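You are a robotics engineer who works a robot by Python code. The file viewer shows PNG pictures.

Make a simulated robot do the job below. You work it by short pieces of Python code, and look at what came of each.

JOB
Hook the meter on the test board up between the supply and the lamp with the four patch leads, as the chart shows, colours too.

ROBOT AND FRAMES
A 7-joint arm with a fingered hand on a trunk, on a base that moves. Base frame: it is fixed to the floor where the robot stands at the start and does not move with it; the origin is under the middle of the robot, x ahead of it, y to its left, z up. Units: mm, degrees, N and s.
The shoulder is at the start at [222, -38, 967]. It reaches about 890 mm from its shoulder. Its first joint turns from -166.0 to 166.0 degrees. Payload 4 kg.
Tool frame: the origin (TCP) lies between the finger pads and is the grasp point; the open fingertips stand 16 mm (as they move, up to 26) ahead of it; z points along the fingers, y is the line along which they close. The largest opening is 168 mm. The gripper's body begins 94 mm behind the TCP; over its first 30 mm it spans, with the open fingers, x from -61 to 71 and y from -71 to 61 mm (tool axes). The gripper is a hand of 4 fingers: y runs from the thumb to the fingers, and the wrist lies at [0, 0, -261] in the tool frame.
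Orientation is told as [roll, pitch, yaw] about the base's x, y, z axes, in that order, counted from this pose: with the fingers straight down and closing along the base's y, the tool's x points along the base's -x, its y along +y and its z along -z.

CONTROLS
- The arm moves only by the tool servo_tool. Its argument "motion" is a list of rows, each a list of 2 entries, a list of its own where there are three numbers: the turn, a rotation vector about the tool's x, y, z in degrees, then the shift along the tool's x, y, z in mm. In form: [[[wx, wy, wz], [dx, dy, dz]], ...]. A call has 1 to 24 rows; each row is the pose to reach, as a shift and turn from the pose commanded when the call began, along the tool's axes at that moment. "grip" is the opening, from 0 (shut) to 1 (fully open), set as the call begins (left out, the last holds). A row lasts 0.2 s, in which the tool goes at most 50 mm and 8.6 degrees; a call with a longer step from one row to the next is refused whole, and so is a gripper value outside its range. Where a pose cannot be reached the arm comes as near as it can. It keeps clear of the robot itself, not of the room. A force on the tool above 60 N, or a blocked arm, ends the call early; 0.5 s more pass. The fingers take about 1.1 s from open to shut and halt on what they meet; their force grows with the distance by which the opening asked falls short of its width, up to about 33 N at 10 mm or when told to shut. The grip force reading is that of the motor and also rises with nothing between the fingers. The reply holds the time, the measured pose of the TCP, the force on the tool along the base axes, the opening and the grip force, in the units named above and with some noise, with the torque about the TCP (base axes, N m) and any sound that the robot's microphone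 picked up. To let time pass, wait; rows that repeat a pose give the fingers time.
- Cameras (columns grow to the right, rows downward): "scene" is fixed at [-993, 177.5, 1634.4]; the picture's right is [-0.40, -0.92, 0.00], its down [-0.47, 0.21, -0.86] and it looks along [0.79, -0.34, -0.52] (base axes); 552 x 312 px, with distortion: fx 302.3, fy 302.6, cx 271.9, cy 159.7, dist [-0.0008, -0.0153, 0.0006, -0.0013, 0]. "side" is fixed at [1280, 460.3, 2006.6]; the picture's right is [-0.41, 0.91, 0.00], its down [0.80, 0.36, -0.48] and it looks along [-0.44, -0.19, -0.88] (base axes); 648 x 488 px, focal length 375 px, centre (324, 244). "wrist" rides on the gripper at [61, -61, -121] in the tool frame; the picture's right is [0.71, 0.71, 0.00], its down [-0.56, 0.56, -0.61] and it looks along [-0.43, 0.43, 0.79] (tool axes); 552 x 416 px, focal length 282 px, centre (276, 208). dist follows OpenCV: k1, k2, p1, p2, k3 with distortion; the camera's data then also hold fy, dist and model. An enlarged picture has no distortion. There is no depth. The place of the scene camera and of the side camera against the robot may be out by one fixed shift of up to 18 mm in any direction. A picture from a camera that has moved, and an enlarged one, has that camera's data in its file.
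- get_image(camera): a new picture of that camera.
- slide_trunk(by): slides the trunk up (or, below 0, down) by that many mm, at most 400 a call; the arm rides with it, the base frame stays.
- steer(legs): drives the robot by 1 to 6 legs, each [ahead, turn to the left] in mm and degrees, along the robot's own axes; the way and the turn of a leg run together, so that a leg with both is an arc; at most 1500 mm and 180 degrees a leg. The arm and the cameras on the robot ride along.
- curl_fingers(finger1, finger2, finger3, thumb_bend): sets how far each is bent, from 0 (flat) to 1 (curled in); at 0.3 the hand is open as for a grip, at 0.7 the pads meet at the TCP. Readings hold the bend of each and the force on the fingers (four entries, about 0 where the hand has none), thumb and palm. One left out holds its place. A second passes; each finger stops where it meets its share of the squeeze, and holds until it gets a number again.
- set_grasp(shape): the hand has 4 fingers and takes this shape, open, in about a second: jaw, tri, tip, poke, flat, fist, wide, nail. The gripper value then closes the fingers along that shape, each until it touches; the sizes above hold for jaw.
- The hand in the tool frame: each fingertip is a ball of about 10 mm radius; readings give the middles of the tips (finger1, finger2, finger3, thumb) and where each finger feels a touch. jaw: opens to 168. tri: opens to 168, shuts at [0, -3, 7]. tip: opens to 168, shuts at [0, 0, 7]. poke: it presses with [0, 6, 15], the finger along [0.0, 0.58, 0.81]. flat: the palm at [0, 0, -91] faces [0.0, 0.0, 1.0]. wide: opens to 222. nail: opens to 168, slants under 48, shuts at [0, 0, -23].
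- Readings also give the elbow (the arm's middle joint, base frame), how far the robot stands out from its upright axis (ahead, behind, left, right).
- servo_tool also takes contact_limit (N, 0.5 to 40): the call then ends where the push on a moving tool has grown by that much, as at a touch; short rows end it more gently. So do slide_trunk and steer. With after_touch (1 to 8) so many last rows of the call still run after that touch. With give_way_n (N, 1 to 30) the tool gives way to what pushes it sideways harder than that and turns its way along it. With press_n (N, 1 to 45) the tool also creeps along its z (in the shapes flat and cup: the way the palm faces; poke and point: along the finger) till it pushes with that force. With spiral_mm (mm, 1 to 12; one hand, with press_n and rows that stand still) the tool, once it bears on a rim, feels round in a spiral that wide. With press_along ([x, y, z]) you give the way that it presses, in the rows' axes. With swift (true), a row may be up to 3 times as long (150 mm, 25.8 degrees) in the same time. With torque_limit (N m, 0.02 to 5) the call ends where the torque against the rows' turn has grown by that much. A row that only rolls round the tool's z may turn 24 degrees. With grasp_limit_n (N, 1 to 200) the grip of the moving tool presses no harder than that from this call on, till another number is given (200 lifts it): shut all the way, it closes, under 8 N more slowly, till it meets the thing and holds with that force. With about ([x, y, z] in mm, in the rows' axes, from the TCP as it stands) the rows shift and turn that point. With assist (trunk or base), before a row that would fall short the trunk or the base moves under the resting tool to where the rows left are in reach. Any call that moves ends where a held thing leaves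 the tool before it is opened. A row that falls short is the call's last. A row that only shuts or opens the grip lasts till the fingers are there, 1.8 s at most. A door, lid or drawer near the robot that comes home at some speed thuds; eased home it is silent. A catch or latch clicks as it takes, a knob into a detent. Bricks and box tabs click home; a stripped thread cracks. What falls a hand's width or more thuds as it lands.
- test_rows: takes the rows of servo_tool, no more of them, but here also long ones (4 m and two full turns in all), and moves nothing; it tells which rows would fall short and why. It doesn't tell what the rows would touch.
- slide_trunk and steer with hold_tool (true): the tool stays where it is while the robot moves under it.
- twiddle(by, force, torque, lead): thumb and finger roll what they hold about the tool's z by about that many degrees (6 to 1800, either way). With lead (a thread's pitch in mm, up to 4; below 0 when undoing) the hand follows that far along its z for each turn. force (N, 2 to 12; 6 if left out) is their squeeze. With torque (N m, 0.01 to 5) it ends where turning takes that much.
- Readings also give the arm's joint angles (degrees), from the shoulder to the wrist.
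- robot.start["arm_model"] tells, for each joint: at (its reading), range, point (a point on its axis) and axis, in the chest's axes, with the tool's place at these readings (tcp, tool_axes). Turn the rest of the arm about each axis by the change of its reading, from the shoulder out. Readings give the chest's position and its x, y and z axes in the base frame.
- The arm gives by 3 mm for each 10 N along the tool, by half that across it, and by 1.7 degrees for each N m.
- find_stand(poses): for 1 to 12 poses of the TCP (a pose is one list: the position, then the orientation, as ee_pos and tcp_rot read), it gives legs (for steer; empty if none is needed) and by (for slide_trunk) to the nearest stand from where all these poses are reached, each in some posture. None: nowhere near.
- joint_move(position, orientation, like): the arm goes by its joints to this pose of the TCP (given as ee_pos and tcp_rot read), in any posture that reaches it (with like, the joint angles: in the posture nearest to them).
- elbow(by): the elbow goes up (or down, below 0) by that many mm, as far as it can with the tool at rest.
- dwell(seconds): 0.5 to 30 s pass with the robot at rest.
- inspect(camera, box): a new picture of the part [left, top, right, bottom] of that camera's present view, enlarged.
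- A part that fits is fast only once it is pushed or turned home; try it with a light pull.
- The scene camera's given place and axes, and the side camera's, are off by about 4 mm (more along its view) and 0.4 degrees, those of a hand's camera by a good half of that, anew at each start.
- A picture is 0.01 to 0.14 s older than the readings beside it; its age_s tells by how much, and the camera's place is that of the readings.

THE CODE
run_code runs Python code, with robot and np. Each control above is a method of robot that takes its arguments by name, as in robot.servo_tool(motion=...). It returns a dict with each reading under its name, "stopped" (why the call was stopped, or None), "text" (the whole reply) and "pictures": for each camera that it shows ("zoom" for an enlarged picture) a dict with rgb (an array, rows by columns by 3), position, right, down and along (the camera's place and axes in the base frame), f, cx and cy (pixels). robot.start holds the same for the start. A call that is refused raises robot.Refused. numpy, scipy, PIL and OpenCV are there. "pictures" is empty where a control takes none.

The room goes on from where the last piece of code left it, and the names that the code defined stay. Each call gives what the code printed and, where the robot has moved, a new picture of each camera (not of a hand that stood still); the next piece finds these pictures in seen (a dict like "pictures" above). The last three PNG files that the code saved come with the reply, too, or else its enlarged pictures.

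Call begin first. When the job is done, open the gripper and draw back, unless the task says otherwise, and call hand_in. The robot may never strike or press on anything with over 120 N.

Request:
begin()

```text
The code runs in /workdir/runs/start0.
clock: 0.0
ee_pos: [442.3, 7.8, 1118.8]
tcp_rot: [0.0, 0.1, 0.0]
wrist_force: [0.2, 1.0, 0.3]
ft_torque: [0.01, 0.0, 0.0]
finger_gap: 167.9
gripper_force: 0.1
shape: jaw
bend: [0.3, 0.3, 0.3, 0.3]
finger forces: [0.1, 0.0, 0.1, 0.0, 0.0, 0.1]
fingertips: [[93.2, -0.4, 6.3], [-0.3, 93.0, 7.3], [-92.7, -0.1, 6.8], [0.1, -92.3, 6.2]]
joint angles: [13.3, -25.1, -19.5, 101.9, 0.0, 97.6, -78.1]
elbow: [170.4, -47.9, 1304.4]
trunk travel left (down, up): [-531.0, 59.0]
robot x, y, heading: [-1.0, 1.0, -0.0]
stands out: [547.0, 263.0, 267.0, 267.0]
chest position: [-0.0, 0.9, 1047.2]
chest axes: [[1.0, 0.0, 0.0], [0.0, 1.0, 0.0], [0.0, 0.0, 1.0]]
at 0 s; pictures: scene, wrist, side
```

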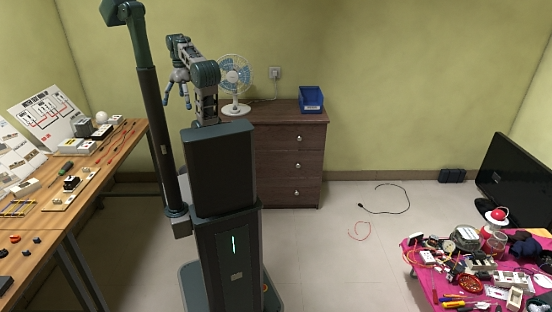

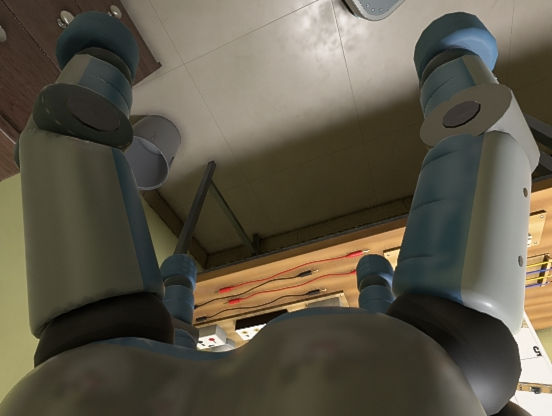

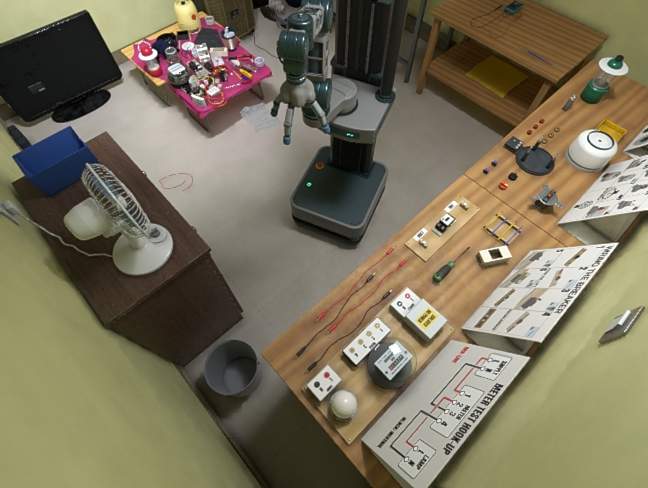

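```python
print(robot.start.keys())
print(robot.start['arm_model'])
a=robot.inspect(camera='side',box=[350,330,540,488])
b=robot.inspect(camera='side',box=[280,240,470,450])
c=robot.inspect(camera='scene',box=[0,80,160,200])
print(a['text'])
print({k:v for k,v in a['pictures']['zoom'].items() if k!='rgb'})
```

```text
dict_keys(['stopped', 'text', 'clock', 'ee_pos', 'tcp_rot', 'wrist_force', 'ft_torque', 'finger_gap', 'gripper_force', 'shape', 'bend', 'finger forces', 'fingertips', 'joint angles', 'elbow', 'trunk travel left (down, up)', 'robot x, y, heading', 'stands out', 'chest position', 'chest axes', 'pictures', 'arm_model'])
{'at': [13.26, -25.12, -19.46, 101.9, -0.04, 97.56, -78.11], 'range': [[-164.0, 164.0], [-135.0, 135.0], [-84.0, 118.0], [2.0, 147.0], [-84.0, 84.0], [-115.0, 115.0], [-172.0, 172.0]], 'point': [[60.0, 0.0, -159.7], [221.6, -38.1, -79.7], [221.6, -38.1, 0.1], [169.2, -49.1, 259.3], [369.8, -7.0, 322.8], [442.4, 8.3, 332.6], [442.4, 8.3, 262.6]], 'axis': [[0.0, 0.0, -1.0], [0.0, 0.0, -1.0], [-0.2055, 0.9786, 0.0], [-0.2055, 0.9786, 0.0], [0.1287, 0.0271, -0.9913], [-0.2062, 0.9785, 0.0], [0.0, 0.0, -1.0]], 'slides': [False, False, False, False, False, False, False], 'tcp': [442.4, 8.3, 71.9], 'tool_axes': [[-1.0, -0.0001, 0.0], [-0.0001, 1.0, 0.0], [0.0, 0.0, -1.0]]}
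3.09 times; it has an f, cx and cy of its own
{'position': array([1280. ,  460.3, 2006.6]), 'right': array([-0.4061,  0.9138,  0.    ]), 'down': array([ 0.803 ,  0.3568, -0.4774]), 'along': array([-0.4363, -0.1939, -0.8787]), 'f': 1159.0, 'cx': -49.7, 'cy': -265.6, 'age_s': 0.041}
at 0 s; pictures: 002_zoom.png, 003_zoom.png, 004_zoom.png
```

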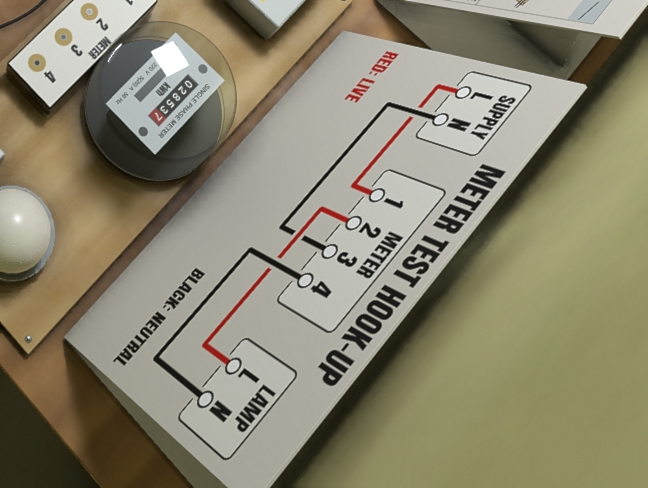

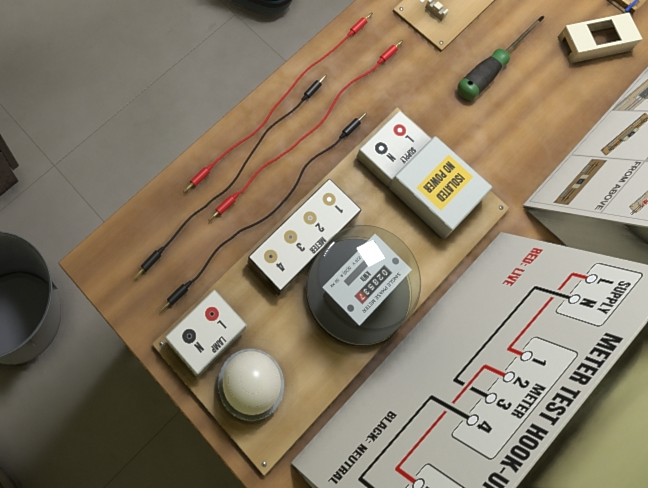

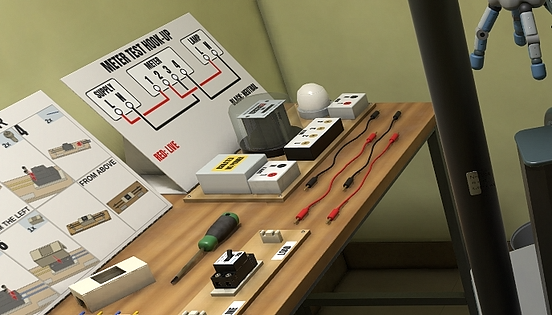

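```python
import cv2
from PIL import Image
a=robot.inspect(camera='side',box=[400,345,508,480])
b=robot.inspect(camera='side',box=[290,260,398,400])
c=robot.inspect(camera='scene',box=[45,105,140,170])
Z=[r['pictures']['zoom'] for r in (a,b,c)]
for z in Z: print({k:v for k,v in z.items() if k!='rgb'}, z['rgb'].shape)
for k,z in robot.start['pictures'].items(): print(k,{k:v for k,v in z.items() if k!='rgb'})
```

```text
{'position': array([1280. ,  460.3, 2006.6]), 'right': array([-0.4061,  0.9138,  0.    ]), 'down': array([ 0.803 ,  0.3568, -0.4774]), 'along': array([-0.4363, -0.1939, -0.8787]), 'f': 1356.5, 'cx': -145.9, 'cy': -365.1, 'age_s': 0.041} (488, 648, 3)
{'position': array([1280. ,  460.3, 2006.6]), 'right': array([-0.4061,  0.9138,  0.    ]), 'down': array([ 0.803 ,  0.3568, -0.4774]), 'along': array([-0.4363, -0.1939, -0.8787]), 'f': 1308.1, 'cx': 254.3, 'cy': -55.8, 'age_s': 0.041} (488, 648, 3)
{'position': array([-993. ,  177.5, 1634.4]), 'right': array([-0.3981, -0.9173,  0.    ]), 'down': array([-0.4739,  0.2057, -0.8562]), 'along': array([ 0.7854, -0.3408, -0.5166]), 'f': 1458.5, 'cx': 1142.8, 'cy': 265.2, 'age_s': 0.025} (315, 552, 3)
scene {'position': array([-993. ,  177.5, 1634.4]), 'right': array([-0.3981, -0.9173,  0.    ]), 'down': array([-0.4739,  0.2057, -0.8562]), 'along': array([ 0.7854, -0.3408, -0.5166]), 'f': 302.3, 'cx': 271.9, 'cy': 159.7, 'fy': 302.6, 'dist': array([-0.0008, -0.0153,  0.0006, -0.0013,  0.    ]), 'model': 'radial', 'age_s': 0.025}
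wrist {'position': array([ 380.3,  -52.8, 1239.1]), 'right': array([-7.056e-01,  7.087e-01, -2.000e-04]), 'down': array([0.5587, 0.5566, 0.6149]), 'along': array([ 0.4358,  0.4337, -0.7886]), 'f': 282.2, 'cx': 276.0, 'cy': 208.0, 'age_s': 0.036}
side {'position': array([1280. ,  460.3, 2006.6]), 'right': array([-0.4061,  0.9138,  0.    ]), 'down': array([ 0.803 ,  0.3568, -0.4774]), 'along': array([-0.4363, -0.1939, -0.8787]), 'f': 375.3, 'cx': 324.0, 'cy': 244.0, 'age_s': 0.041}
at 0 s; pictures: 005_zoom.png, 006_zoom.png, 007_zoom.png
```

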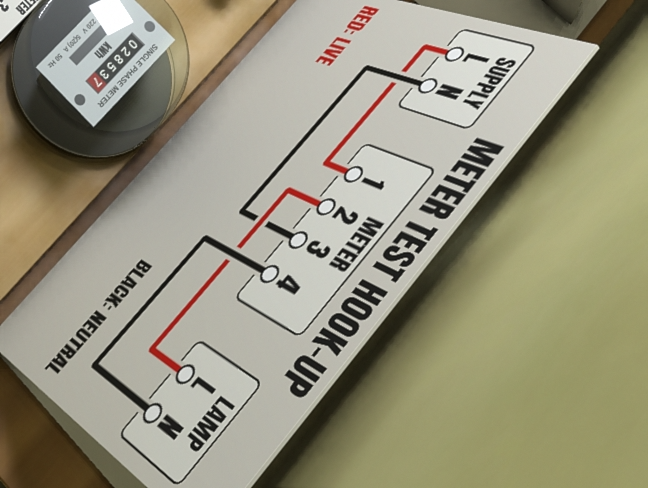

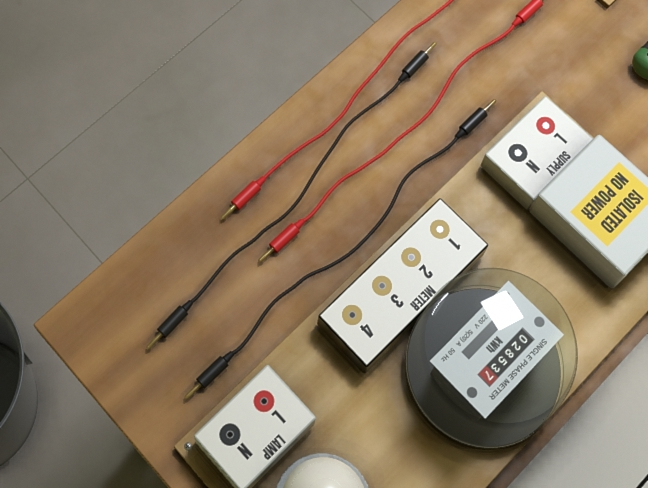

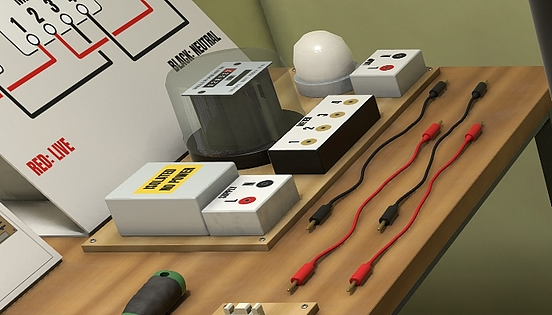

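```python
def ray(p,u,v):
    d=np.array(p['along'])+np.array(p['right'])*(u-p['cx'])/p['f']+np.array(p['down'])*(v-p['cy'])/p.get('fy',p['f'])
    return np.array(p['position'],float),d/np.linalg.norm(d)
def tri(*rs):
    A=np.zeros((3,3));b=np.zeros(3)
    for o,d in rs:
        M=np.eye(3)-np.outer(d,d);A+=M;b+=M@o
    x=np.linalg.solve(A,b)
    return x,[round(float(np.linalg.norm(np.cross(x-o,d))),1) for o,d in rs]
def onz(p,u,v,z):
    o,d=ray(p,u,v);return o+d*(z-o[2])/d[2]
def proj(p,X):
    d=np.array(X,float)-p['position'];zz=d@p['along']
    return np.array([p['cx']+p['f']*(d@p['right'])/zz,p['cy']+p.get('fy',p['f'])*(d@p['down'])/zz])
np.set_printoptions(precision=1,suppress=True,linewidth=160)
S=Z[1];C=Z[2]
pts={'SL':((545.5,125.5),(247,201)),'SN':((517.5,152.5),(264,183.5)),'M1':((439.5,229),(309,142)),'M2':((411,257),(323,128)),'M3':((382,285.5),(337,114.5)),'M4':((352,315),(350,102)),'LL':((264,401),(387,67.5)),'LN':((229.5,434),(398,56)),
'b1a':((472,122),(321,215)),'b1b':((212,372),(438,89)),'b2a':((415,65),(389,215)),'b2b':((172,322),(479,90)),'r1b':((284,238),(432,132)),'r2b':((246,194),(473,132)),'r1a':((528,10),(303,274)),'corner':((35,326),(549,66))}
P0={}
for k,(a,b) in pts.items():
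    x,e=tri(ray(S,*a),ray(C,*b));P0[k]=x;print(k,x,e)
```

```text
SL [764.1 534.1 833.5] [0.5, 0.5]
SN [801.1 518.5 835. ] [0.8, 0.8]
M1 [899.9 476.1 835.8] [0.2, 0.2]
M2 [934.8 461.6 836.7] [0.3, 0.3]
M3 [969.5 446.9 837.5] [0.1, 0.1]
M4 [1004.4  432.4  837.6] [0.4, 0.4]
LL [1102.7  389.8  839.4] [0.6, 0.6]
LN [1138.8  375.1  840. ] [0.4, 0.4]
b1a [773.5 468.6 795.7] [0.2, 0.2]
b1b [1093.1  335.   801.5] [1.0, 1.0]
b2a [739.8 395.5 796.5] [0.9, 0.9]
b2b [1068.   283.3  801.1] [1.1, 1.1]
r1b [955.3 345.3 799.1] [1.1, 1.1]
r2b [931.3 295.7 800.2] [0.9, 0.9]
r1a [634.6 480.8 795.1] [0.1, 0.1]
corner [1121.1  180.1  801.5] [7.2, 7.2]
at 0 s; pictures: none, as the robot has not moved
```

```python
for s in ['tip','nail','tri','poke','flat','fist','jaw']:
    r=robot.set_grasp(shape=s);print(s,r['bend'],r['fingertips'],r['finger_gap'])
for b in [0,0.15,0.45,0.6,0.7,0.8,0.9,1.0]:
    r=robot.curl_fingers(finger1=b);print(b,r['bend'],r['fingertips'][0],r['finger forces'])
r=robot.curl_fingers(finger3=1.0);print(r['text'])
z=robot.inspect(camera='scene',box=[140,55,220,120])
z=robot.inspect(camera='side',box=[250,50,358,160])
```

```text
tip [0.09, 0.3, 0.09, 0.3] [[119.9, 0.1, -8.1], [-0.3, 93.0, 7.3], [-120.3, 0.0, -9.3], [0.1, -92.3, 6.2]] 167.9
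nail [0.05, 0.3, 0.05, 0.3] [[124.5, -0.3, -12.8], [-0.3, 93.0, 7.3], [-123.6, 0.0, -13.2], [0.1, -92.3, 6.2]] 167.9
tri [0.29, 0.3, 0.29, 0.3] [[94.4, -0.2, 5.9], [-0.3, 93.0, 7.3], [-94.5, -0.4, 6.1], [0.1, -92.3, 6.2]] 168.0
poke [0.73, 0.73, 0.73, 0.7] [[19.0, -0.4, -24.6], [0.3, 20.0, -22.8], [-18.9, 0.5, -24.0], [0.3, 1.6, 6.0]] 0.0
flat [0.59, 0.56, 0.59, 0.7] [[26.9, -0.1, 17.4], [0.6, 33.0, 17.9], [-25.4, -0.5, 16.8], [0.1, 21.2, -3.0]] 160.5
fist [0.71, 0.65, 0.71, 0.76] [[6.8, 0.4, 8.0], [0.4, 16.0, 12.1], [-6.4, 0.0, 8.0], [-0.7, 10.8, -4.7]] 0.0
jaw [0.38, 0.36, 0.36, 0.31] [[76.9, 0.9, 12.1], [-0.3, 81.4, 10.4], [-81.1, -0.2, 11.0], [-0.1, -85.3, 9.9]] 166.6
0 [0.05, 0.3, 0.3, 0.29] [124.1, -0.1, -12.2] [0.1, 0.0, 0.0, 0.0, 0.0, 0.0]
0.15 [0.15, 0.3, 0.3, 0.29] [112.9, 0.9, -3.8] [0.0, 0.0, 0.1, 0.1, 0.1, 0.1]
0.45 [0.36, 0.3, 0.3, 0.29] [81.2, -0.1, 8.6] [0.1, 0.0, 0.0, 0.1, 0.0, 0.1]
0.6 [0.59, 0.3, 0.3, 0.29] [32.8, 0.1, 7.5] [0.0, 0.1, 0.0, 0.0, 0.0, 0.0]
0.7 [0.67, 0.3, 0.3, 0.29] [13.9, -0.1, 8.4] [0.0, 0.1, 0.1, 0.1, 0.0, 0.1]
0.8 [0.79, 0.3, 0.3, 0.29] [-8.1, -0.4, -8.2] [0.0, 0.1, 0.0, 0.1, 0.1, 0.1]
0.9 [0.89, 0.3, 0.3, 0.29] [-19.8, 0.1, -27.1] [0.0, 0.0, 0.0, 0.0, 0.0, 0.1]
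1.0 [0.99, 0.3, 0.3, 0.29] [-22.9, 0.3, -50.6] [0.1, 0.1, 0.0, 0.0, 0.0, 0.1]
clock: 16.4
ee_pos: [442.3, 7.8, 1118.8]
tcp_rot: [0.0, 0.1, 0.0]
wrist_force: [-0.5, 0.1, -0.8]
mean force: [0.05, -0.25, 0.05]
ft_torque: [-0.02, -0.01, 0.0]
finger_gap: 98.1
gripper_force: 0.1
shape: fingers
bend: [1.0, 0.3, 0.57, 0.29]
finger forces: [0.0, 0.0, 0.0, 0.0, 0.0, 0.1]
fingertips: [[-22.7, 0.0, -53.9], [-0.6, 92.6, 6.1], [-33.8, -0.3, 11.2], [-0.1, -93.0, 6.0]]
joint angles: [13.3, -25.1, -19.5, 101.9, 0.0, 97.6, -78.1]
elbow: [170.4, -47.9, 1304.4]
trunk travel left (down, up): [-531.0, 59.0]
robot x, y, heading: [-1.0, 1.0, -0.0]
stands out: [516.0, 263.0, 267.0, 267.0]
chest position: [-0.0, 0.8, 1047.1]
chest axes: [[1.0, 0.0, 0.0], [0.0, 1.0, 0.0], [0.0, 0.0, 1.0]]
at 16 s; pictures: scene, wrist, side, 024_zoom.png, 025_zoom.png
```

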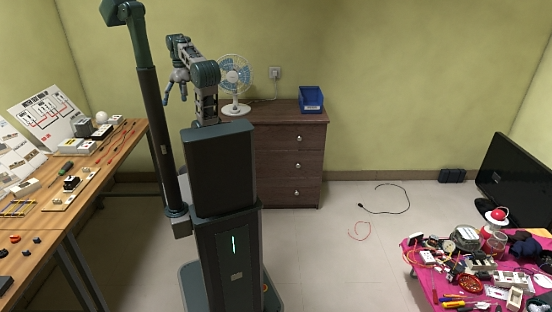

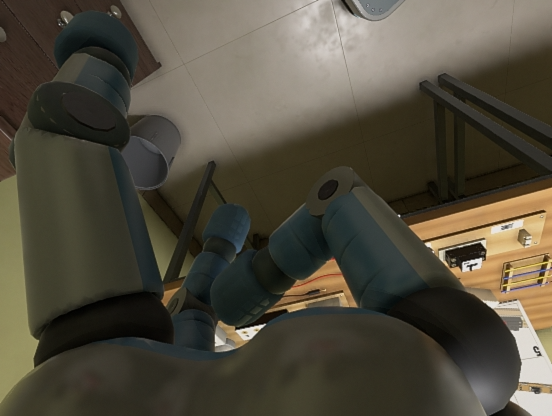

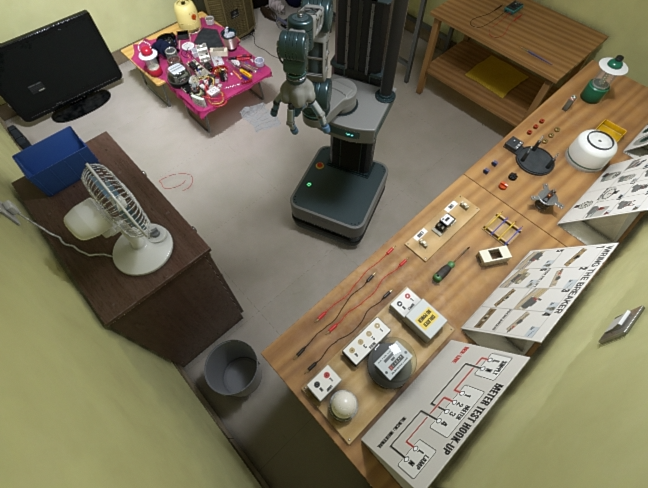

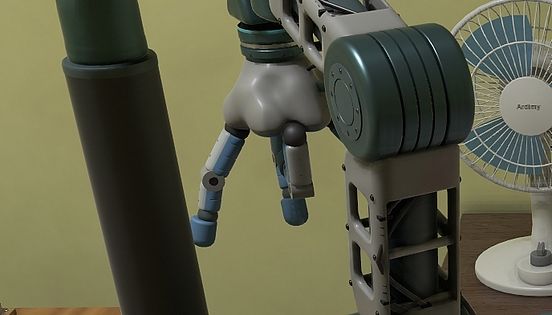

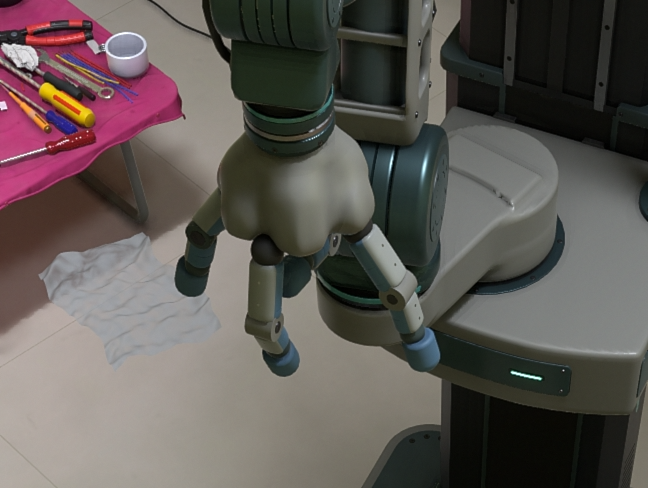

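```python
for i in range(2):
    r=robot.curl_fingers(finger3=1.0);print(r['bend'],r['fingertips'],r['finger forces'])
for b in [0.5,0.6,0.6,0.64,0.67,0.7,0.6]:
    r=robot.curl_fingers(finger2=b,thumb_bend=b);print(b,r['bend'],r['fingertips'],r['finger forces'],r['finger_gap'])
z=robot.inspect(camera='scene',box=[150,60,210,115])
z=robot.inspect(camera='side',box=[260,70,350,150])
```

```text
[1.0, 0.3, 0.86, 0.29] [[-21.3, -0.6, -53.5], [-0.6, 92.6, 6.1], [16.3, -0.6, -20.3], [-0.1, -93.0, 6.0]] [0.0, 0.0, 0.0, 0.0, 0.0, 0.0]
[1.0, 0.3, 0.88, 0.29] [[-21.7, 0.0, -55.4], [-0.6, 92.6, 6.1], [17.4, 0.1, -27.1], [-0.1, -93.0, 6.0]] [0.0, 0.0, 0.0, 0.0, 0.0, 0.1]
0.5 [1.0, 0.42, 0.89, 0.5] [[-22.1, 0.2, -56.2], [0.0, 67.2, 10.7], [18.6, -0.1, -28.5], [0.5, -51.2, 7.3]] [0.0, 0.0, 0.1, 0.0, 0.0, 0.1] 68.7
0.6 [1.0, 0.6, 0.89, 0.6] [[-22.1, 0.2, -56.2], [0.2, 31.8, 7.2], [18.6, -0.1, -28.5], [0.5, -30.9, 7.2]] [0.0, 0.0, 0.0, 0.0, 0.1, 0.1] 58.5
0.6 [1.0, 0.6, 0.89, 0.6] [[-22.1, 0.2, -56.2], [0.2, 31.8, 7.2], [18.6, -0.1, -28.5], [0.5, -30.9, 7.2]] [0.0, 0.0, 0.1, 0.0, 0.0, 0.0] 58.9
0.64 [1.0, 0.64, 0.89, 0.64] [[-22.1, 0.2, -56.2], [0.1, 22.4, 7.2], [18.6, -0.1, -28.5], [-0.3, -21.8, 7.2]] [0.1, 0.1, 0.0, 0.0, 0.0, 0.1] 55.6
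0.67 [1.0, 0.67, 0.89, 0.67] [[-22.1, 0.2, -56.2], [0.4, 15.0, 6.5], [18.6, -0.1, -28.5], [0.7, -15.5, 7.3]] [0.1, 0.0, 0.0, 0.0, 0.0, 0.0] 54.1
0.7 [1.0, 0.7, 0.89, 0.7] [[-22.1, 0.2, -56.2], [0.6, 9.8, 6.8], [18.6, -0.1, -28.5], [-0.3, -10.4, 6.1]] [0.1, 0.0, 0.0, 0.0, 0.0, 0.0] 52.9
0.6 [1.0, 0.61, 0.89, 0.6] [[-21.7, 0.6, -56.8], [0.6, 28.0, 7.1], [18.6, -0.1, -28.5], [-0.6, -30.2, 5.7]] [0.0, 0.0, 0.0, 0.1, 0.0, 0.1] 58.6
at 26 s; pictures: scene, wrist, side, 036_zoom.png, 037_zoom.png
```

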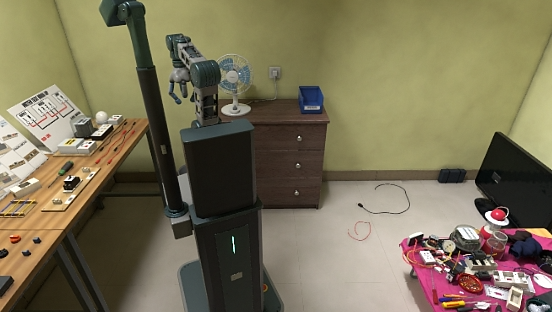

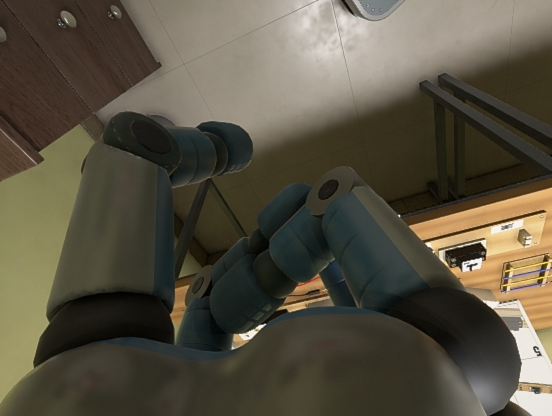

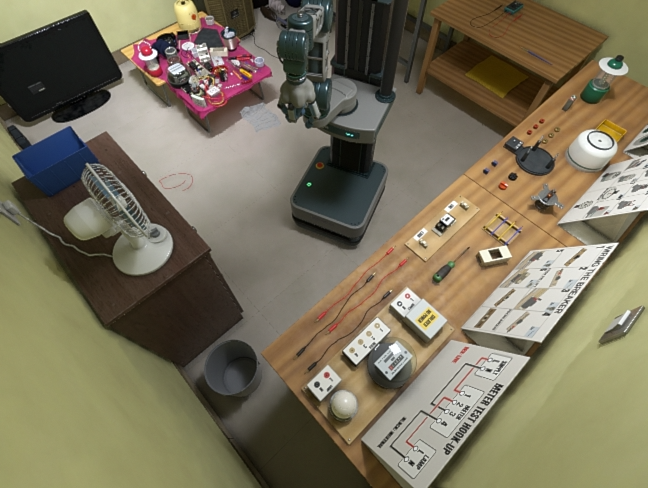

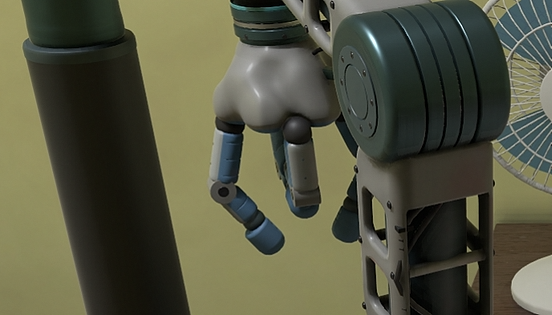

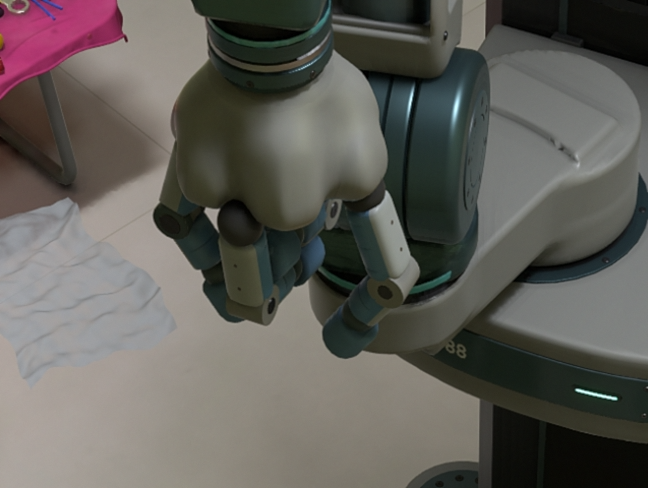

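```python
from scipy.spatial.transform import Rotation as Rot
from scipy.optimize import least_squares
R0=np.diag([-1.,1,-1])
def RM(rpy): return Rot.from_euler('xyz',rpy,degrees=True).as_matrix()@R0
def RPY(R): return Rot.from_matrix(R@R0).as_euler('xyz',degrees=True)
AM=robot.start['arm_model'];q0=np.array(AM['at']);PT=np.array(AM['point']);AX=np.array(AM['axis']);AX/=np.linalg.norm(AX,axis=1)[:,None];RG=np.array(AM['range'])
def fk(q,allp=False):
    R=np.eye(3);t=np.zeros(3);ps=[]
    for i in range(7):
        ps.append(R@PT[i]+t)
        Ri=Rot.from_rotvec(AX[i]*np.radians(q[i]-q0[i])).as_matrix()
        t=t+R@(PT[i]-Ri@PT[i]);R=R@Ri
    p=R@np.array(AM['tcp'])+t;Rt=R@np.array(AM['tool_axes']).T
    return (p,Rt,ps) if allp else (p,Rt)
def ik(p,R,qi,w=0.02):
    def f(q):
        a,b=fk(q)
        return np.r_[a-p,Rot.from_matrix(b@R.T).as_rotvec()*300,w*(q-qi)]
    s=least_squares(f,np.clip(qi,RG[:,0]+4,RG[:,1]-4),bounds=(RG[:,0]+3,RG[:,1]-3),max_nfev=60)
    return s.x,np.linalg.norm(s.fun[:6])
d=P0['LN']-P0['SL'];ang=np.degrees(np.arctan2(d[1],d[0]));print(ang)
U=np.array([np.cos(np.radians(ang)),np.sin(np.radians(ang)),0]);N=np.array([-U[1],U[0],0]);O=np.r_[P0['SL'][:2],0]
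def toB(X): X=np.array(X)-O;return np.array([X@U,X@N,X[2]])
def frB(b): return O+b[0]*U+b[1]*N+np.array([0,0,b[2]])
sp=robot.start['pictures']['side']
for uv in [(298,333),(350,287),(465,174),(340,444)]: print(uv,toB(onz(sp,*uv,793)))
for uv in [(35,326),(200,186),(400,0)]: print(toB(onz(S,*uv,793)))
# robot frame: x=N, y=-U
tests=[]
for u in [0,200,407]: tests.append((u,0,860,[0,-55,0]))
for u,n in [(-110,-150),(30,-57),(380,-57),(250,-150)]:
    tests.append((u,n,800,[0,35,-90 if u<100 else 90]))
for dist in [620,700,780]:
  for ch in [1047,950]:
    print('dist',dist,'chest',ch)
    for u,n,z,rpy in tests:
        p=np.array([n+dist,-(u-170),z-ch])
        q,e=ik(p,RM(rpy),q0)
        print('  ',u,n,rpy,q,round(e,1))
```

```text
-22.993750417426533
(298, 333) [ 340.9 -164.8  793. ]
(350, 287) [ 103.5 -162.9  793. ]
(465, 174) [-591.1 -192.6  793. ]
(340, 444) [463.6 157.6 793. ]
[ 469.9 -195.3  793. ]
[ 271.9 -190.9  793. ]
[ -11.6 -197.8  793. ]
dist 620 chest 1047
   0 0 [0, -55, 0] [ 14.8 -74.7  31.7 131.9  46.8 -13.4 -31.4] 0.0
   200 0 [0, -55, 0] [ 41.1 -69.6  23.7 144.   28.7 -35.6 -55.1] 0.0
   407 0 [0, -55, 0] [  59.2  -32.9   27.6  133.8  -25.1  -30.9 -119.4] 0.0
   -110 -150 [0, 35, -90] [-14.5   4.1  26.6 137.  -34.7   7.6  17.8] 0.0
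   30 -57 [0, 35, -90] [  3.8   4.   35.7 118.  -39.1  25.7   9.9] 0.0
   380 -57 [0, 35, 90] [ 77.9 -76.1  86.4   5.  -81.  112.  -98.9] 77.9
   250 -150 [0, 35, 90] [  18.5  -53.1   28.4  133.    35.1   34.7 -161.7] 0.0
dist 620 chest 950
   0 0 [0, -55, 0] [ -4.8 -47.8   3.5 141.8  40.7  -4.8 -49.1] 0.0
   200 0 [0, -55, 0] [ 39.4 -65.4  -0.9 144.   21.7 -14.2 -68.8] 0.0
   407 0 [0, -55, 0] [  50.5  -19.2    5.8  136.2  -25.8  -11.4 -114.8] 0.0
   -110 -150 [0, 35, -90] [-11.3  -0.3   7.1 135.2 -38.   24.1  31.8] 0.0
   30 -57 [0, 35, -90] [  6.2   1.5  21.1 115.9 -46.1  37.9  23.1] 0.0
   380 -57 [0, 35, 90] [  84.6  -81.8   74.7    9.8  -81.   112.  -103. ] 69.4
   250 -150 [0, 35, 90] [  92.6 -108.5   63.8   34.2  -81.   112.   -80.2] 62.5
dist 700 chest 1047
   0 0 [0, -55, 0] [  9.9 -54.9  35.2 120.1  37.2 -16.7 -47.9] 0.0
   200 0 [0, -55, 0] [ 26.5 -38.8  26.8 133.3  12.1 -33.9 -76.1] 0.0
   407 0 [0, -55, 0] [  48.4  -24.1   34.   119.3  -21.7  -24.1 -113.8] 0.0
   -110 -150 [0, 35, -90] [ -8.6  -1.9  35.9 116.8 -36.   16.5  24.4] 0.0
   30 -57 [0, 35, -90] [  5.6   0.7  47.9  92.8 -43.8  34.5  20.9] 0.0
   380 -57 [0, 35, 90] [  30.9  -49.6   45.9  110.6   42.5   21.  -169. ] 102.4
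   250 -150 [0, 35, 90] [  23.2  -54.8   38.4  114.5   39.9   38.2 -169. ] 19.5
dist 700 chest 950
   0 0 [0, -55, 0] [  1.2 -42.4  15.3 123.9  32.7  -5.2 -60. ] 0.0
   200 0 [0, -55, 0] [ 21.6 -30.    6.2 134.2   7.2 -15.  -83.3] 0.0
   407 0 [0, -55, 0] [  43.8  -17.3   17.   120.   -21.7   -8.3 -109.3] 0.0
   -110 -150 [0, 35, -90] [ -6.2  -4.8  21.1 114.9 -40.2  29.4  35.9] 0.0
   30 -57 [0, 35, -90] [  7.6  -1.1  37.   89.6 -52.5  44.1  34.4] 0.0
   380 -57 [0, 35, 90] [  55.6  -49.5   76.4    6.1  -81.   112.  -107. ] 68.5
   250 -150 [0, 35, 90] [ 70.7 -84.5  65.7  30.  -81.  112.  -83.1] 63.9
dist 780 chest 1047
   0 0 [0, -55, 0] [  7.  -41.4  42.1 103.3  28.4 -13.4 -61.5] 0.0
   200 0 [0, -55, 0] [ 24.9 -32.8  35.9 113.8   7.1 -24.3 -82.5] 0.0
   407 0 [0, -55, 0] [  40.3  -18.    42.7  100.9  -18.8  -15.6 -108.5] 0.0
   -110 -150 [0, 35, -90] [ -5.4  -4.   47.6  92.6 -39.4  26.9  31.8] 0.0
   30 -57 [0, 35, -90] [  5.5   1.1  69.3  50.4 -58.6  48.1  42.6] 0.1
   380 -57 [0, 35, 90] [  27.7  -44.    51.5   99.6   42.4   19.6 -169. ] 142.3
   250 -150 [0, 35, 90] [  19.8  -48.2   44.6  105.1   41.2   34.8 -169. ] 63.2
dist 780 chest 950
   0 0 [0, -55, 0] [  2.9 -35.5  26.9 104.6  26.2  -1.7 -69.1] 0.0
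   200 0 [0, -55, 0] [ 21.4 -27.4  20.1 114.4   5.   -9.2 -85.8] 0.0
   407 0 [0, -55, 0] [  38.1  -14.9   28.9  100.8  -18.8   -2.3 -104.6] 0.0
   -110 -150 [0, 35, -90] [ -3.6  -5.6  36.2  89.9 -45.4  37.4  42.9] 0.0
   30 -57 [0, 35, -90] [  6.    1.6  64.7  38.6 -76.8  54.2  65.4] 7.4
   380 -57 [0, 35, 90] [  17.1   -2.    75.     5.   -81.   112.  -116.1] 71.9
   250 -150 [0, 35, 90] [  20.3  -52.    29.9  112.5   45.1   39.2 -169. ] 98.2
at 26 s; pictures: none, as the robot has not moved
```

```python
sc=robot.start['pictures']['scene']
for nm,uv,z in [('dresser floor corner',(243,316),0),('bin rim',(233,368),250),('base corner',(352,236),100),('base corner',(291,205),150),('base corner',(387,170),150),('red wire',(176,182),0),('cloth',(262,120),0)]:
    x=onz(sp,*uv,z);print(nm,x,toB(x))
x,e=tri(ray(sp,211,250),ray(sc,212,122));print('dresser top corner left?',x,e,toB(x))
x,e=tri(ray(sp,105,132),ray(sc,330,121));print('dresser top corner right',x,e,toB(x))
x=onz(sc,320,208,0);print(x,toB(x))
x=onz(sc,257,208,0);print(x,toB(x))
z=robot.inspect(camera='side',box=[130,130,430,420])
z=robot.inspect(camera='scene',box=[0,110,300,312])
```

```text
dresser floor corner [ 877.6 -207.    -0. ] [ 393.9 -637.9   -0. ]
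bin rim [1157.1  -44.1  250. ] [ 587.6 -378.7  250. ]
base corner [218.1 167.6 100. ] [-359.5 -550.6  100. ]
base corner [ 196.1 -236.9  150. ] [-221.8 -931.6  150. ]
base corner [-288.5  198.   150. ] [-837.7 -720.6  150. ]
red wire [  254.4 -1078.1     0. ] [  160.5 -1683.2     0. ]
cloth [-486.  -827.6    0. ] [ -618.9 -1741.8     0. ]
dresser top corner left? [ 869.  -183.7  801.8] [12.6, 12.6] [ 376.9 -619.8  801.8]
dresser top corner right [ 559.6 -912.7  806.2] [9.2, 9.2] [  376.9 -1411.7   806.2]
[ 624.3 -958.2    0. ] [  454.1 -1428.3     0. ]
[ 831.8 -479.9    0. ] [ 458.4 -906.9    0. ]
at 26 s; pictures: 039_zoom.png, 040_zoom.png
```

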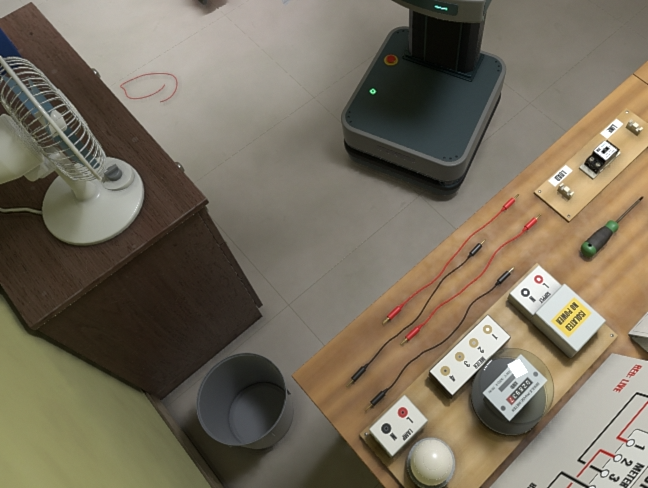

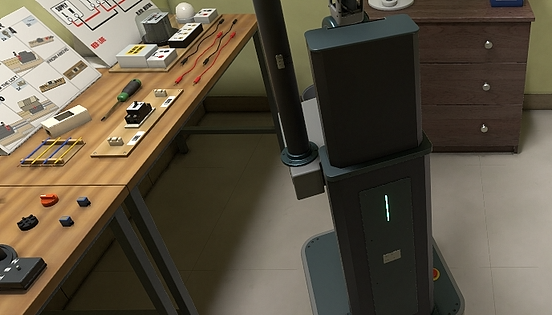

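```python
r=robot.set_grasp(shape='jaw')
r=robot.steer(legs=[[510,0],[0,67]])
print(r['text'])
print(toB(r['robot x, y, heading'][:2]+[0]))
```

```text
clock: 33.0
ee_pos: [675.1, 413.3, 1117.9]
tcp_rot: [0.0, 0.0, 67.6]
wrist_force: [-0.4, -0.4, 0.2]
ft_torque: [-0.02, -0.01, 0.0]
finger_gap: 167.7
gripper_force: 0.1
shape: jaw
bend: [0.3, 0.3, 0.3, 0.29]
finger forces: [0.0, 0.0, 0.1, 0.1, 0.0, 0.1]
fingertips: [[93.6, -0.6, 7.4], [0.7, 93.3, 7.4], [-92.2, 0.5, 6.8], [0.8, -93.1, 6.5]]
joint angles: [13.2, -25.1, -19.5, 102.0, -0.3, 97.5, -77.9]
elbow: [621.4, 137.4, 1307.7]
trunk travel left (down, up): [-531.0, 59.0]
robot x, y, heading: [515.9, 0.5, 67.5]
stands out: [547.0, 261.0, 267.0, 267.0]
chest position: [514.9, -0.5, 1047.1]
chest axes: [[0.382, 0.9242, 0.0], [-0.9242, 0.382, 0.0], [0.0, 0.0, 1.0]]
[ -20.1 -588.1    0. ]
at 33 s; pictures: scene, wrist, side
```

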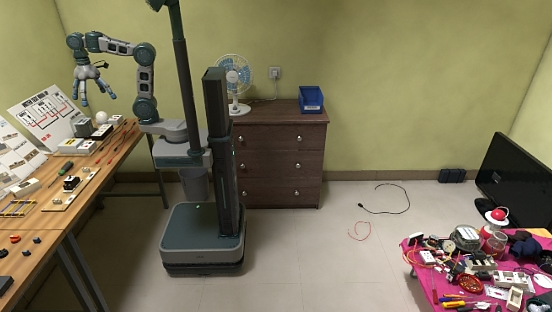

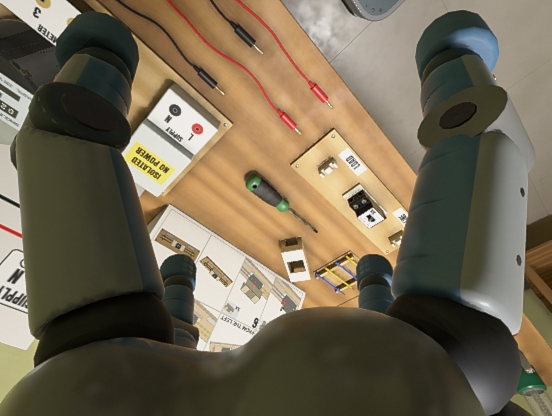

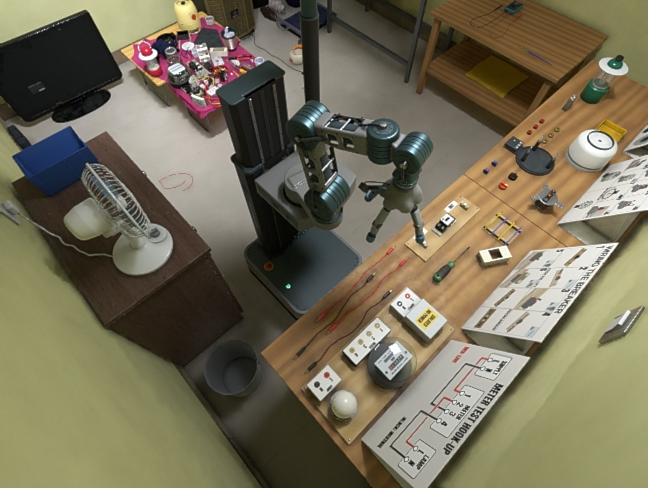

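```python
from scipy.spatial.transform import Slerp
L=r
HD=ang+90
def cur():
    return np.array(L['ee_pos'],float),RM(L['tcp_rot'])
def rows_to(p,R,p0,Rc,mm=30,deg=6,n=None):
    dp=Rc.T@(np.array(p)-p0);rv=Rot.from_matrix(Rc.T@R).as_rotvec(degrees=True)
    if n is None: n=max(1,int(np.ceil(max(np.linalg.norm(dp)/mm,np.linalg.norm(rv)/deg))))
    return [[list(map(float,rv*k/n)),list(map(float,dp*k/n))] for k in range(1,n+1)]
def goto(p,R=None,mm=30,deg=6,fix=0,**kw):
    global L
    p=np.array(p,float)
    if R is None: R=cur()[1]
    for it in range(6):
        p0,Rc=cur();rows=rows_to(p,R,p0,Rc,mm,deg)
        L=robot.servo_tool(motion=rows[:24],**kw)
        if L['stopped']: print('STOP',L['stopped']);return L
        if len(rows)<=24: break
    for i in range(fix):
        p0,Rc=cur()
        if np.linalg.norm(p0-p)<0.4: break
        L=robot.servo_tool(motion=rows_to(p,R,p0,Rc,mm,deg),**kw)
    p0,Rc=cur()
    e=np.linalg.norm(p0-p);er=np.degrees(Rot.from_matrix(Rc.T@R).magnitude())
    if e>2.5 or er>1.5: print('short by',round(e,1),round(er,1),L['text'][:300])
    return L
def st(r=None):
    r=r or L
    print('B',toB(r['ee_pos']),'rot',r['tcp_rot'],'F',r.get('mean force',r['wrist_force']),'q',r['joint angles'])
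def curl(**k):
    global L
    L=robot.curl_fingers(**k);return L
def zoom(cam,X,half,p=None):
    p=p or robot.get_image(camera=cam)['pictures'][cam]
    u,v=proj(p,X);H,W=p['rgb'].shape[:2]
    hw=half;hh=half*H/W
    u=min(max(u,hw),W-hw);v=min(max(v,hh),H-hh)
    return robot.inspect(camera=cam,box=[int(round(u-hw)),int(round(v-hh)),int(round(u+hw)),int(round(v+hh))])['pictures']['zoom']
def save(name,*ims,cols=2):
    ims=[i['rgb'] if isinstance(i,dict) else i for i in ims]
    h=max(i.shape[0] for i in ims);w=max(i.shape[1] for i in ims);cols=min(cols,len(ims));rows=-(-len(ims)//cols)
    out=np.zeros((h*rows,w*cols,3),np.uint8)
    for k,i in enumerate(ims): out[k//cols*h:k//cols*h+i.shape[0],k%cols*w:k%cols*w+i.shape[1]]=i
    Image.fromarray(out).save(name+'.png')
curl(finger1=0.1,finger2=0.1,finger3=0.1,thumb_bend=0.1)
goto(frB([130,-100,1000]),RM([0,0,HD]));st()
print(L['text'])
```

```text
B [ 130.   -98.9 1001.4] rot [0.1, 0.0, 67.2] F [0.3, -0.5, -0.4] q [33.4, -20.7, -5.2, 112.2, -0.2, 73.1, -102.3]
clock: 36.0
ee_pos: [845.2, 392.2, 1001.4]
tcp_rot: [0.1, 0.0, 67.2]
wrist_force: [0.3, -0.5, -0.4]
ft_torque: [-0.01, 0.0, -0.02]
finger_gap: 152.4
gripper_force: 0.1
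shape: fingers
bend: [0.1, 0.1, 0.1, 0.1]
finger forces: [0.1, 0.1, 0.0, 0.0, 0.1, 0.0]
fingertips: [[118.8, -0.4, -7.7], [0.3, 117.5, -8.6], [-118.0, 0.5, -9.0], [0.7, -118.2, -8.0]]
joint angles: [33.4, -20.7, -5.2, 112.2, -0.2, 73.1, -102.3]
elbow: [683.4, 160.9, 1313.2]
joints allow a turn about the tool's z of: [300.0, -80.0]
trunk travel left (down, up): [-531.0, 59.0]
robot x, y, heading: [515.9, 0.5, 67.5]
stands out: [619.0, 261.0, 267.0, 288.0]
chest position: [514.9, -0.5, 1047.1]
chest axes: [[0.3829, 0.9238, 0.0], [-0.9238, 0.3829, 0.0], [0.0, 0.0, 1.0]]
at 36 s; pictures: scene, wrist, side
```

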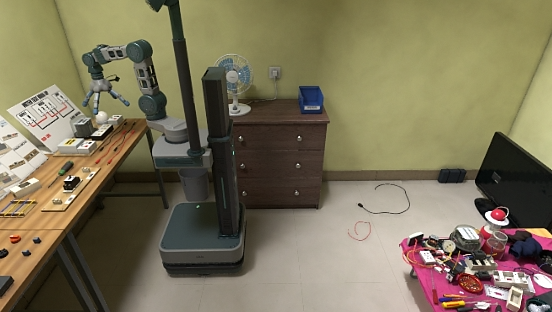

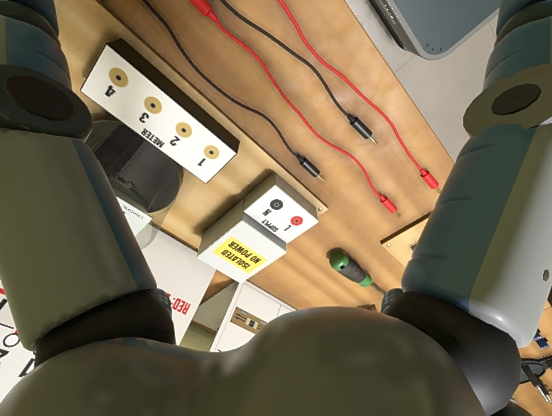

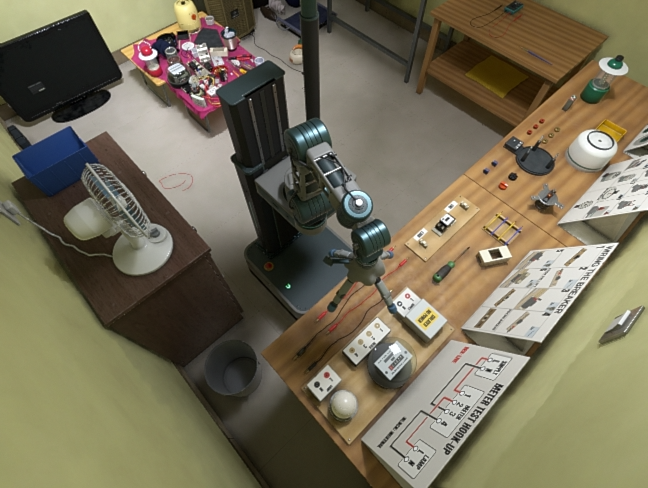

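```python
SK=['SL','SN','M1','M2','M3','M4','LL','LN']
def rect(p,c,half,z,res=0.2):
    # top-down view in bench axes round bench point c
    n=int(2*half/res);g=(np.arange(n)+0.5)*res-half
    uu,nn=np.meshgrid(c[0]+g,c[1]-g)
    X=O+uu[...,None]*U+nn[...,None]*N;X[...,2]=z
    d=X-p['position'];zz=d@p['along']
    mx=(p['cx']+p['f']*(d@p['right'])/zz).astype(np.float32);my=(p['cy']+p['f']*(d@p['down'])/zz).astype(np.float32)
    return cv2.remap(p['rgb'],mx-0.5,my-0.5,cv2.INTER_LINEAR)
views=[]
def survey():
    p=robot.get_image(camera='wrist')['pictures']['wrist']
    v={'pose':cur(),'full':p,'z':{}}
    for k in SK:
        u,w=proj(p,P0[k])
        if 110<u<420 and 30<w<285: v['z'][k]=zoom('wrist',P0[k],56,p)
    views.append(v);print(len(views)-1,list(v['z']))
survey()
for u,n,z,yw in [(60,-50,970,0),(250,-60,970,0),(420,-60,970,0),(340,-50,970,-90),(160,-50,970,-90),(-10,-50,970,-90),(0,20,970,-160),(170,20,970,-160),(330,20,970,-160)]:
    goto(frB([u,n,z]),RM([0,0,HD+yw]),deg=8)
    L=robot.dwell(seconds=0.5)
    survey()
tiles=[rect(z,toB(P0[k]),20,toB(P0[k])[2],0.4) for v in views for k,z in v['z'].items()]
save('t',*tiles,cols=10)
save('f',*[cv2.resize(v['full']['rgb'],None,fx=.6,fy=.6) for v in views],cols=4)
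```

```text
0 ['SL', 'SN', 'M1', 'M2', 'M3']
1 ['SL', 'SN', 'M1', 'M2']
2 ['SL', 'SN', 'M1', 'M2', 'M3', 'M4', 'LL']
short by 4.5 0.3 clock: 43.0
ee_pos: [1129.3, 318.8, 970.0]
tcp_rot: [0.0, -0.1, 67.3]
wrist_force: [-0.3, 0.3, -1.4]
ft_torque: [0.03, 0.0, -0.01]
finger_gap: 152.4
gripper_force: 0.0
shape: fingers
bend: [0.1, 0.1, 0.1, 0.1]
finger forces: [0.0, 0.0, 0.0, 0.0, 0.1, 0.0]
fingertips: [[118.8, -0.4, -7.7], [0.3, 117.
3 ['M1', 'M2', 'M3', 'M4', 'LL', 'LN']
4 ['M4', 'LL', 'LN']
short by 2.7 0.3 clock: 48.5
ee_pos: [891.3, 423.2, 971.3]
tcp_rot: [0.3, -0.1, -23.0]
wrist_force: [0.1, -0.3, -0.4]
ft_torque: [-0.03, 0.03, -0.03]
finger_gap: 152.4
gripper_force: 0.0
shape: fingers
bend: [0.1, 0.1, 0.1, 0.1]
finger forces: [0.0, 0.0, 0.1, 0.0, 0.0, 0.0]
fingertips: [[118.8, -0.4, -7.7], [0.3, 11
5 ['M1', 'M2', 'M3', 'M4', 'LL', 'LN']
6 ['SL', 'SN', 'M1', 'M2', 'M3', 'M4']
7 ['SL', 'SN', 'M1', 'M2', 'M3', 'M4']
8 ['M1', 'M2', 'M3', 'M4', 'LL', 'LN']
9 ['M4', 'LL', 'LN']
at 58 s; pictures: scene, wrist, side, t.png, f.png
```

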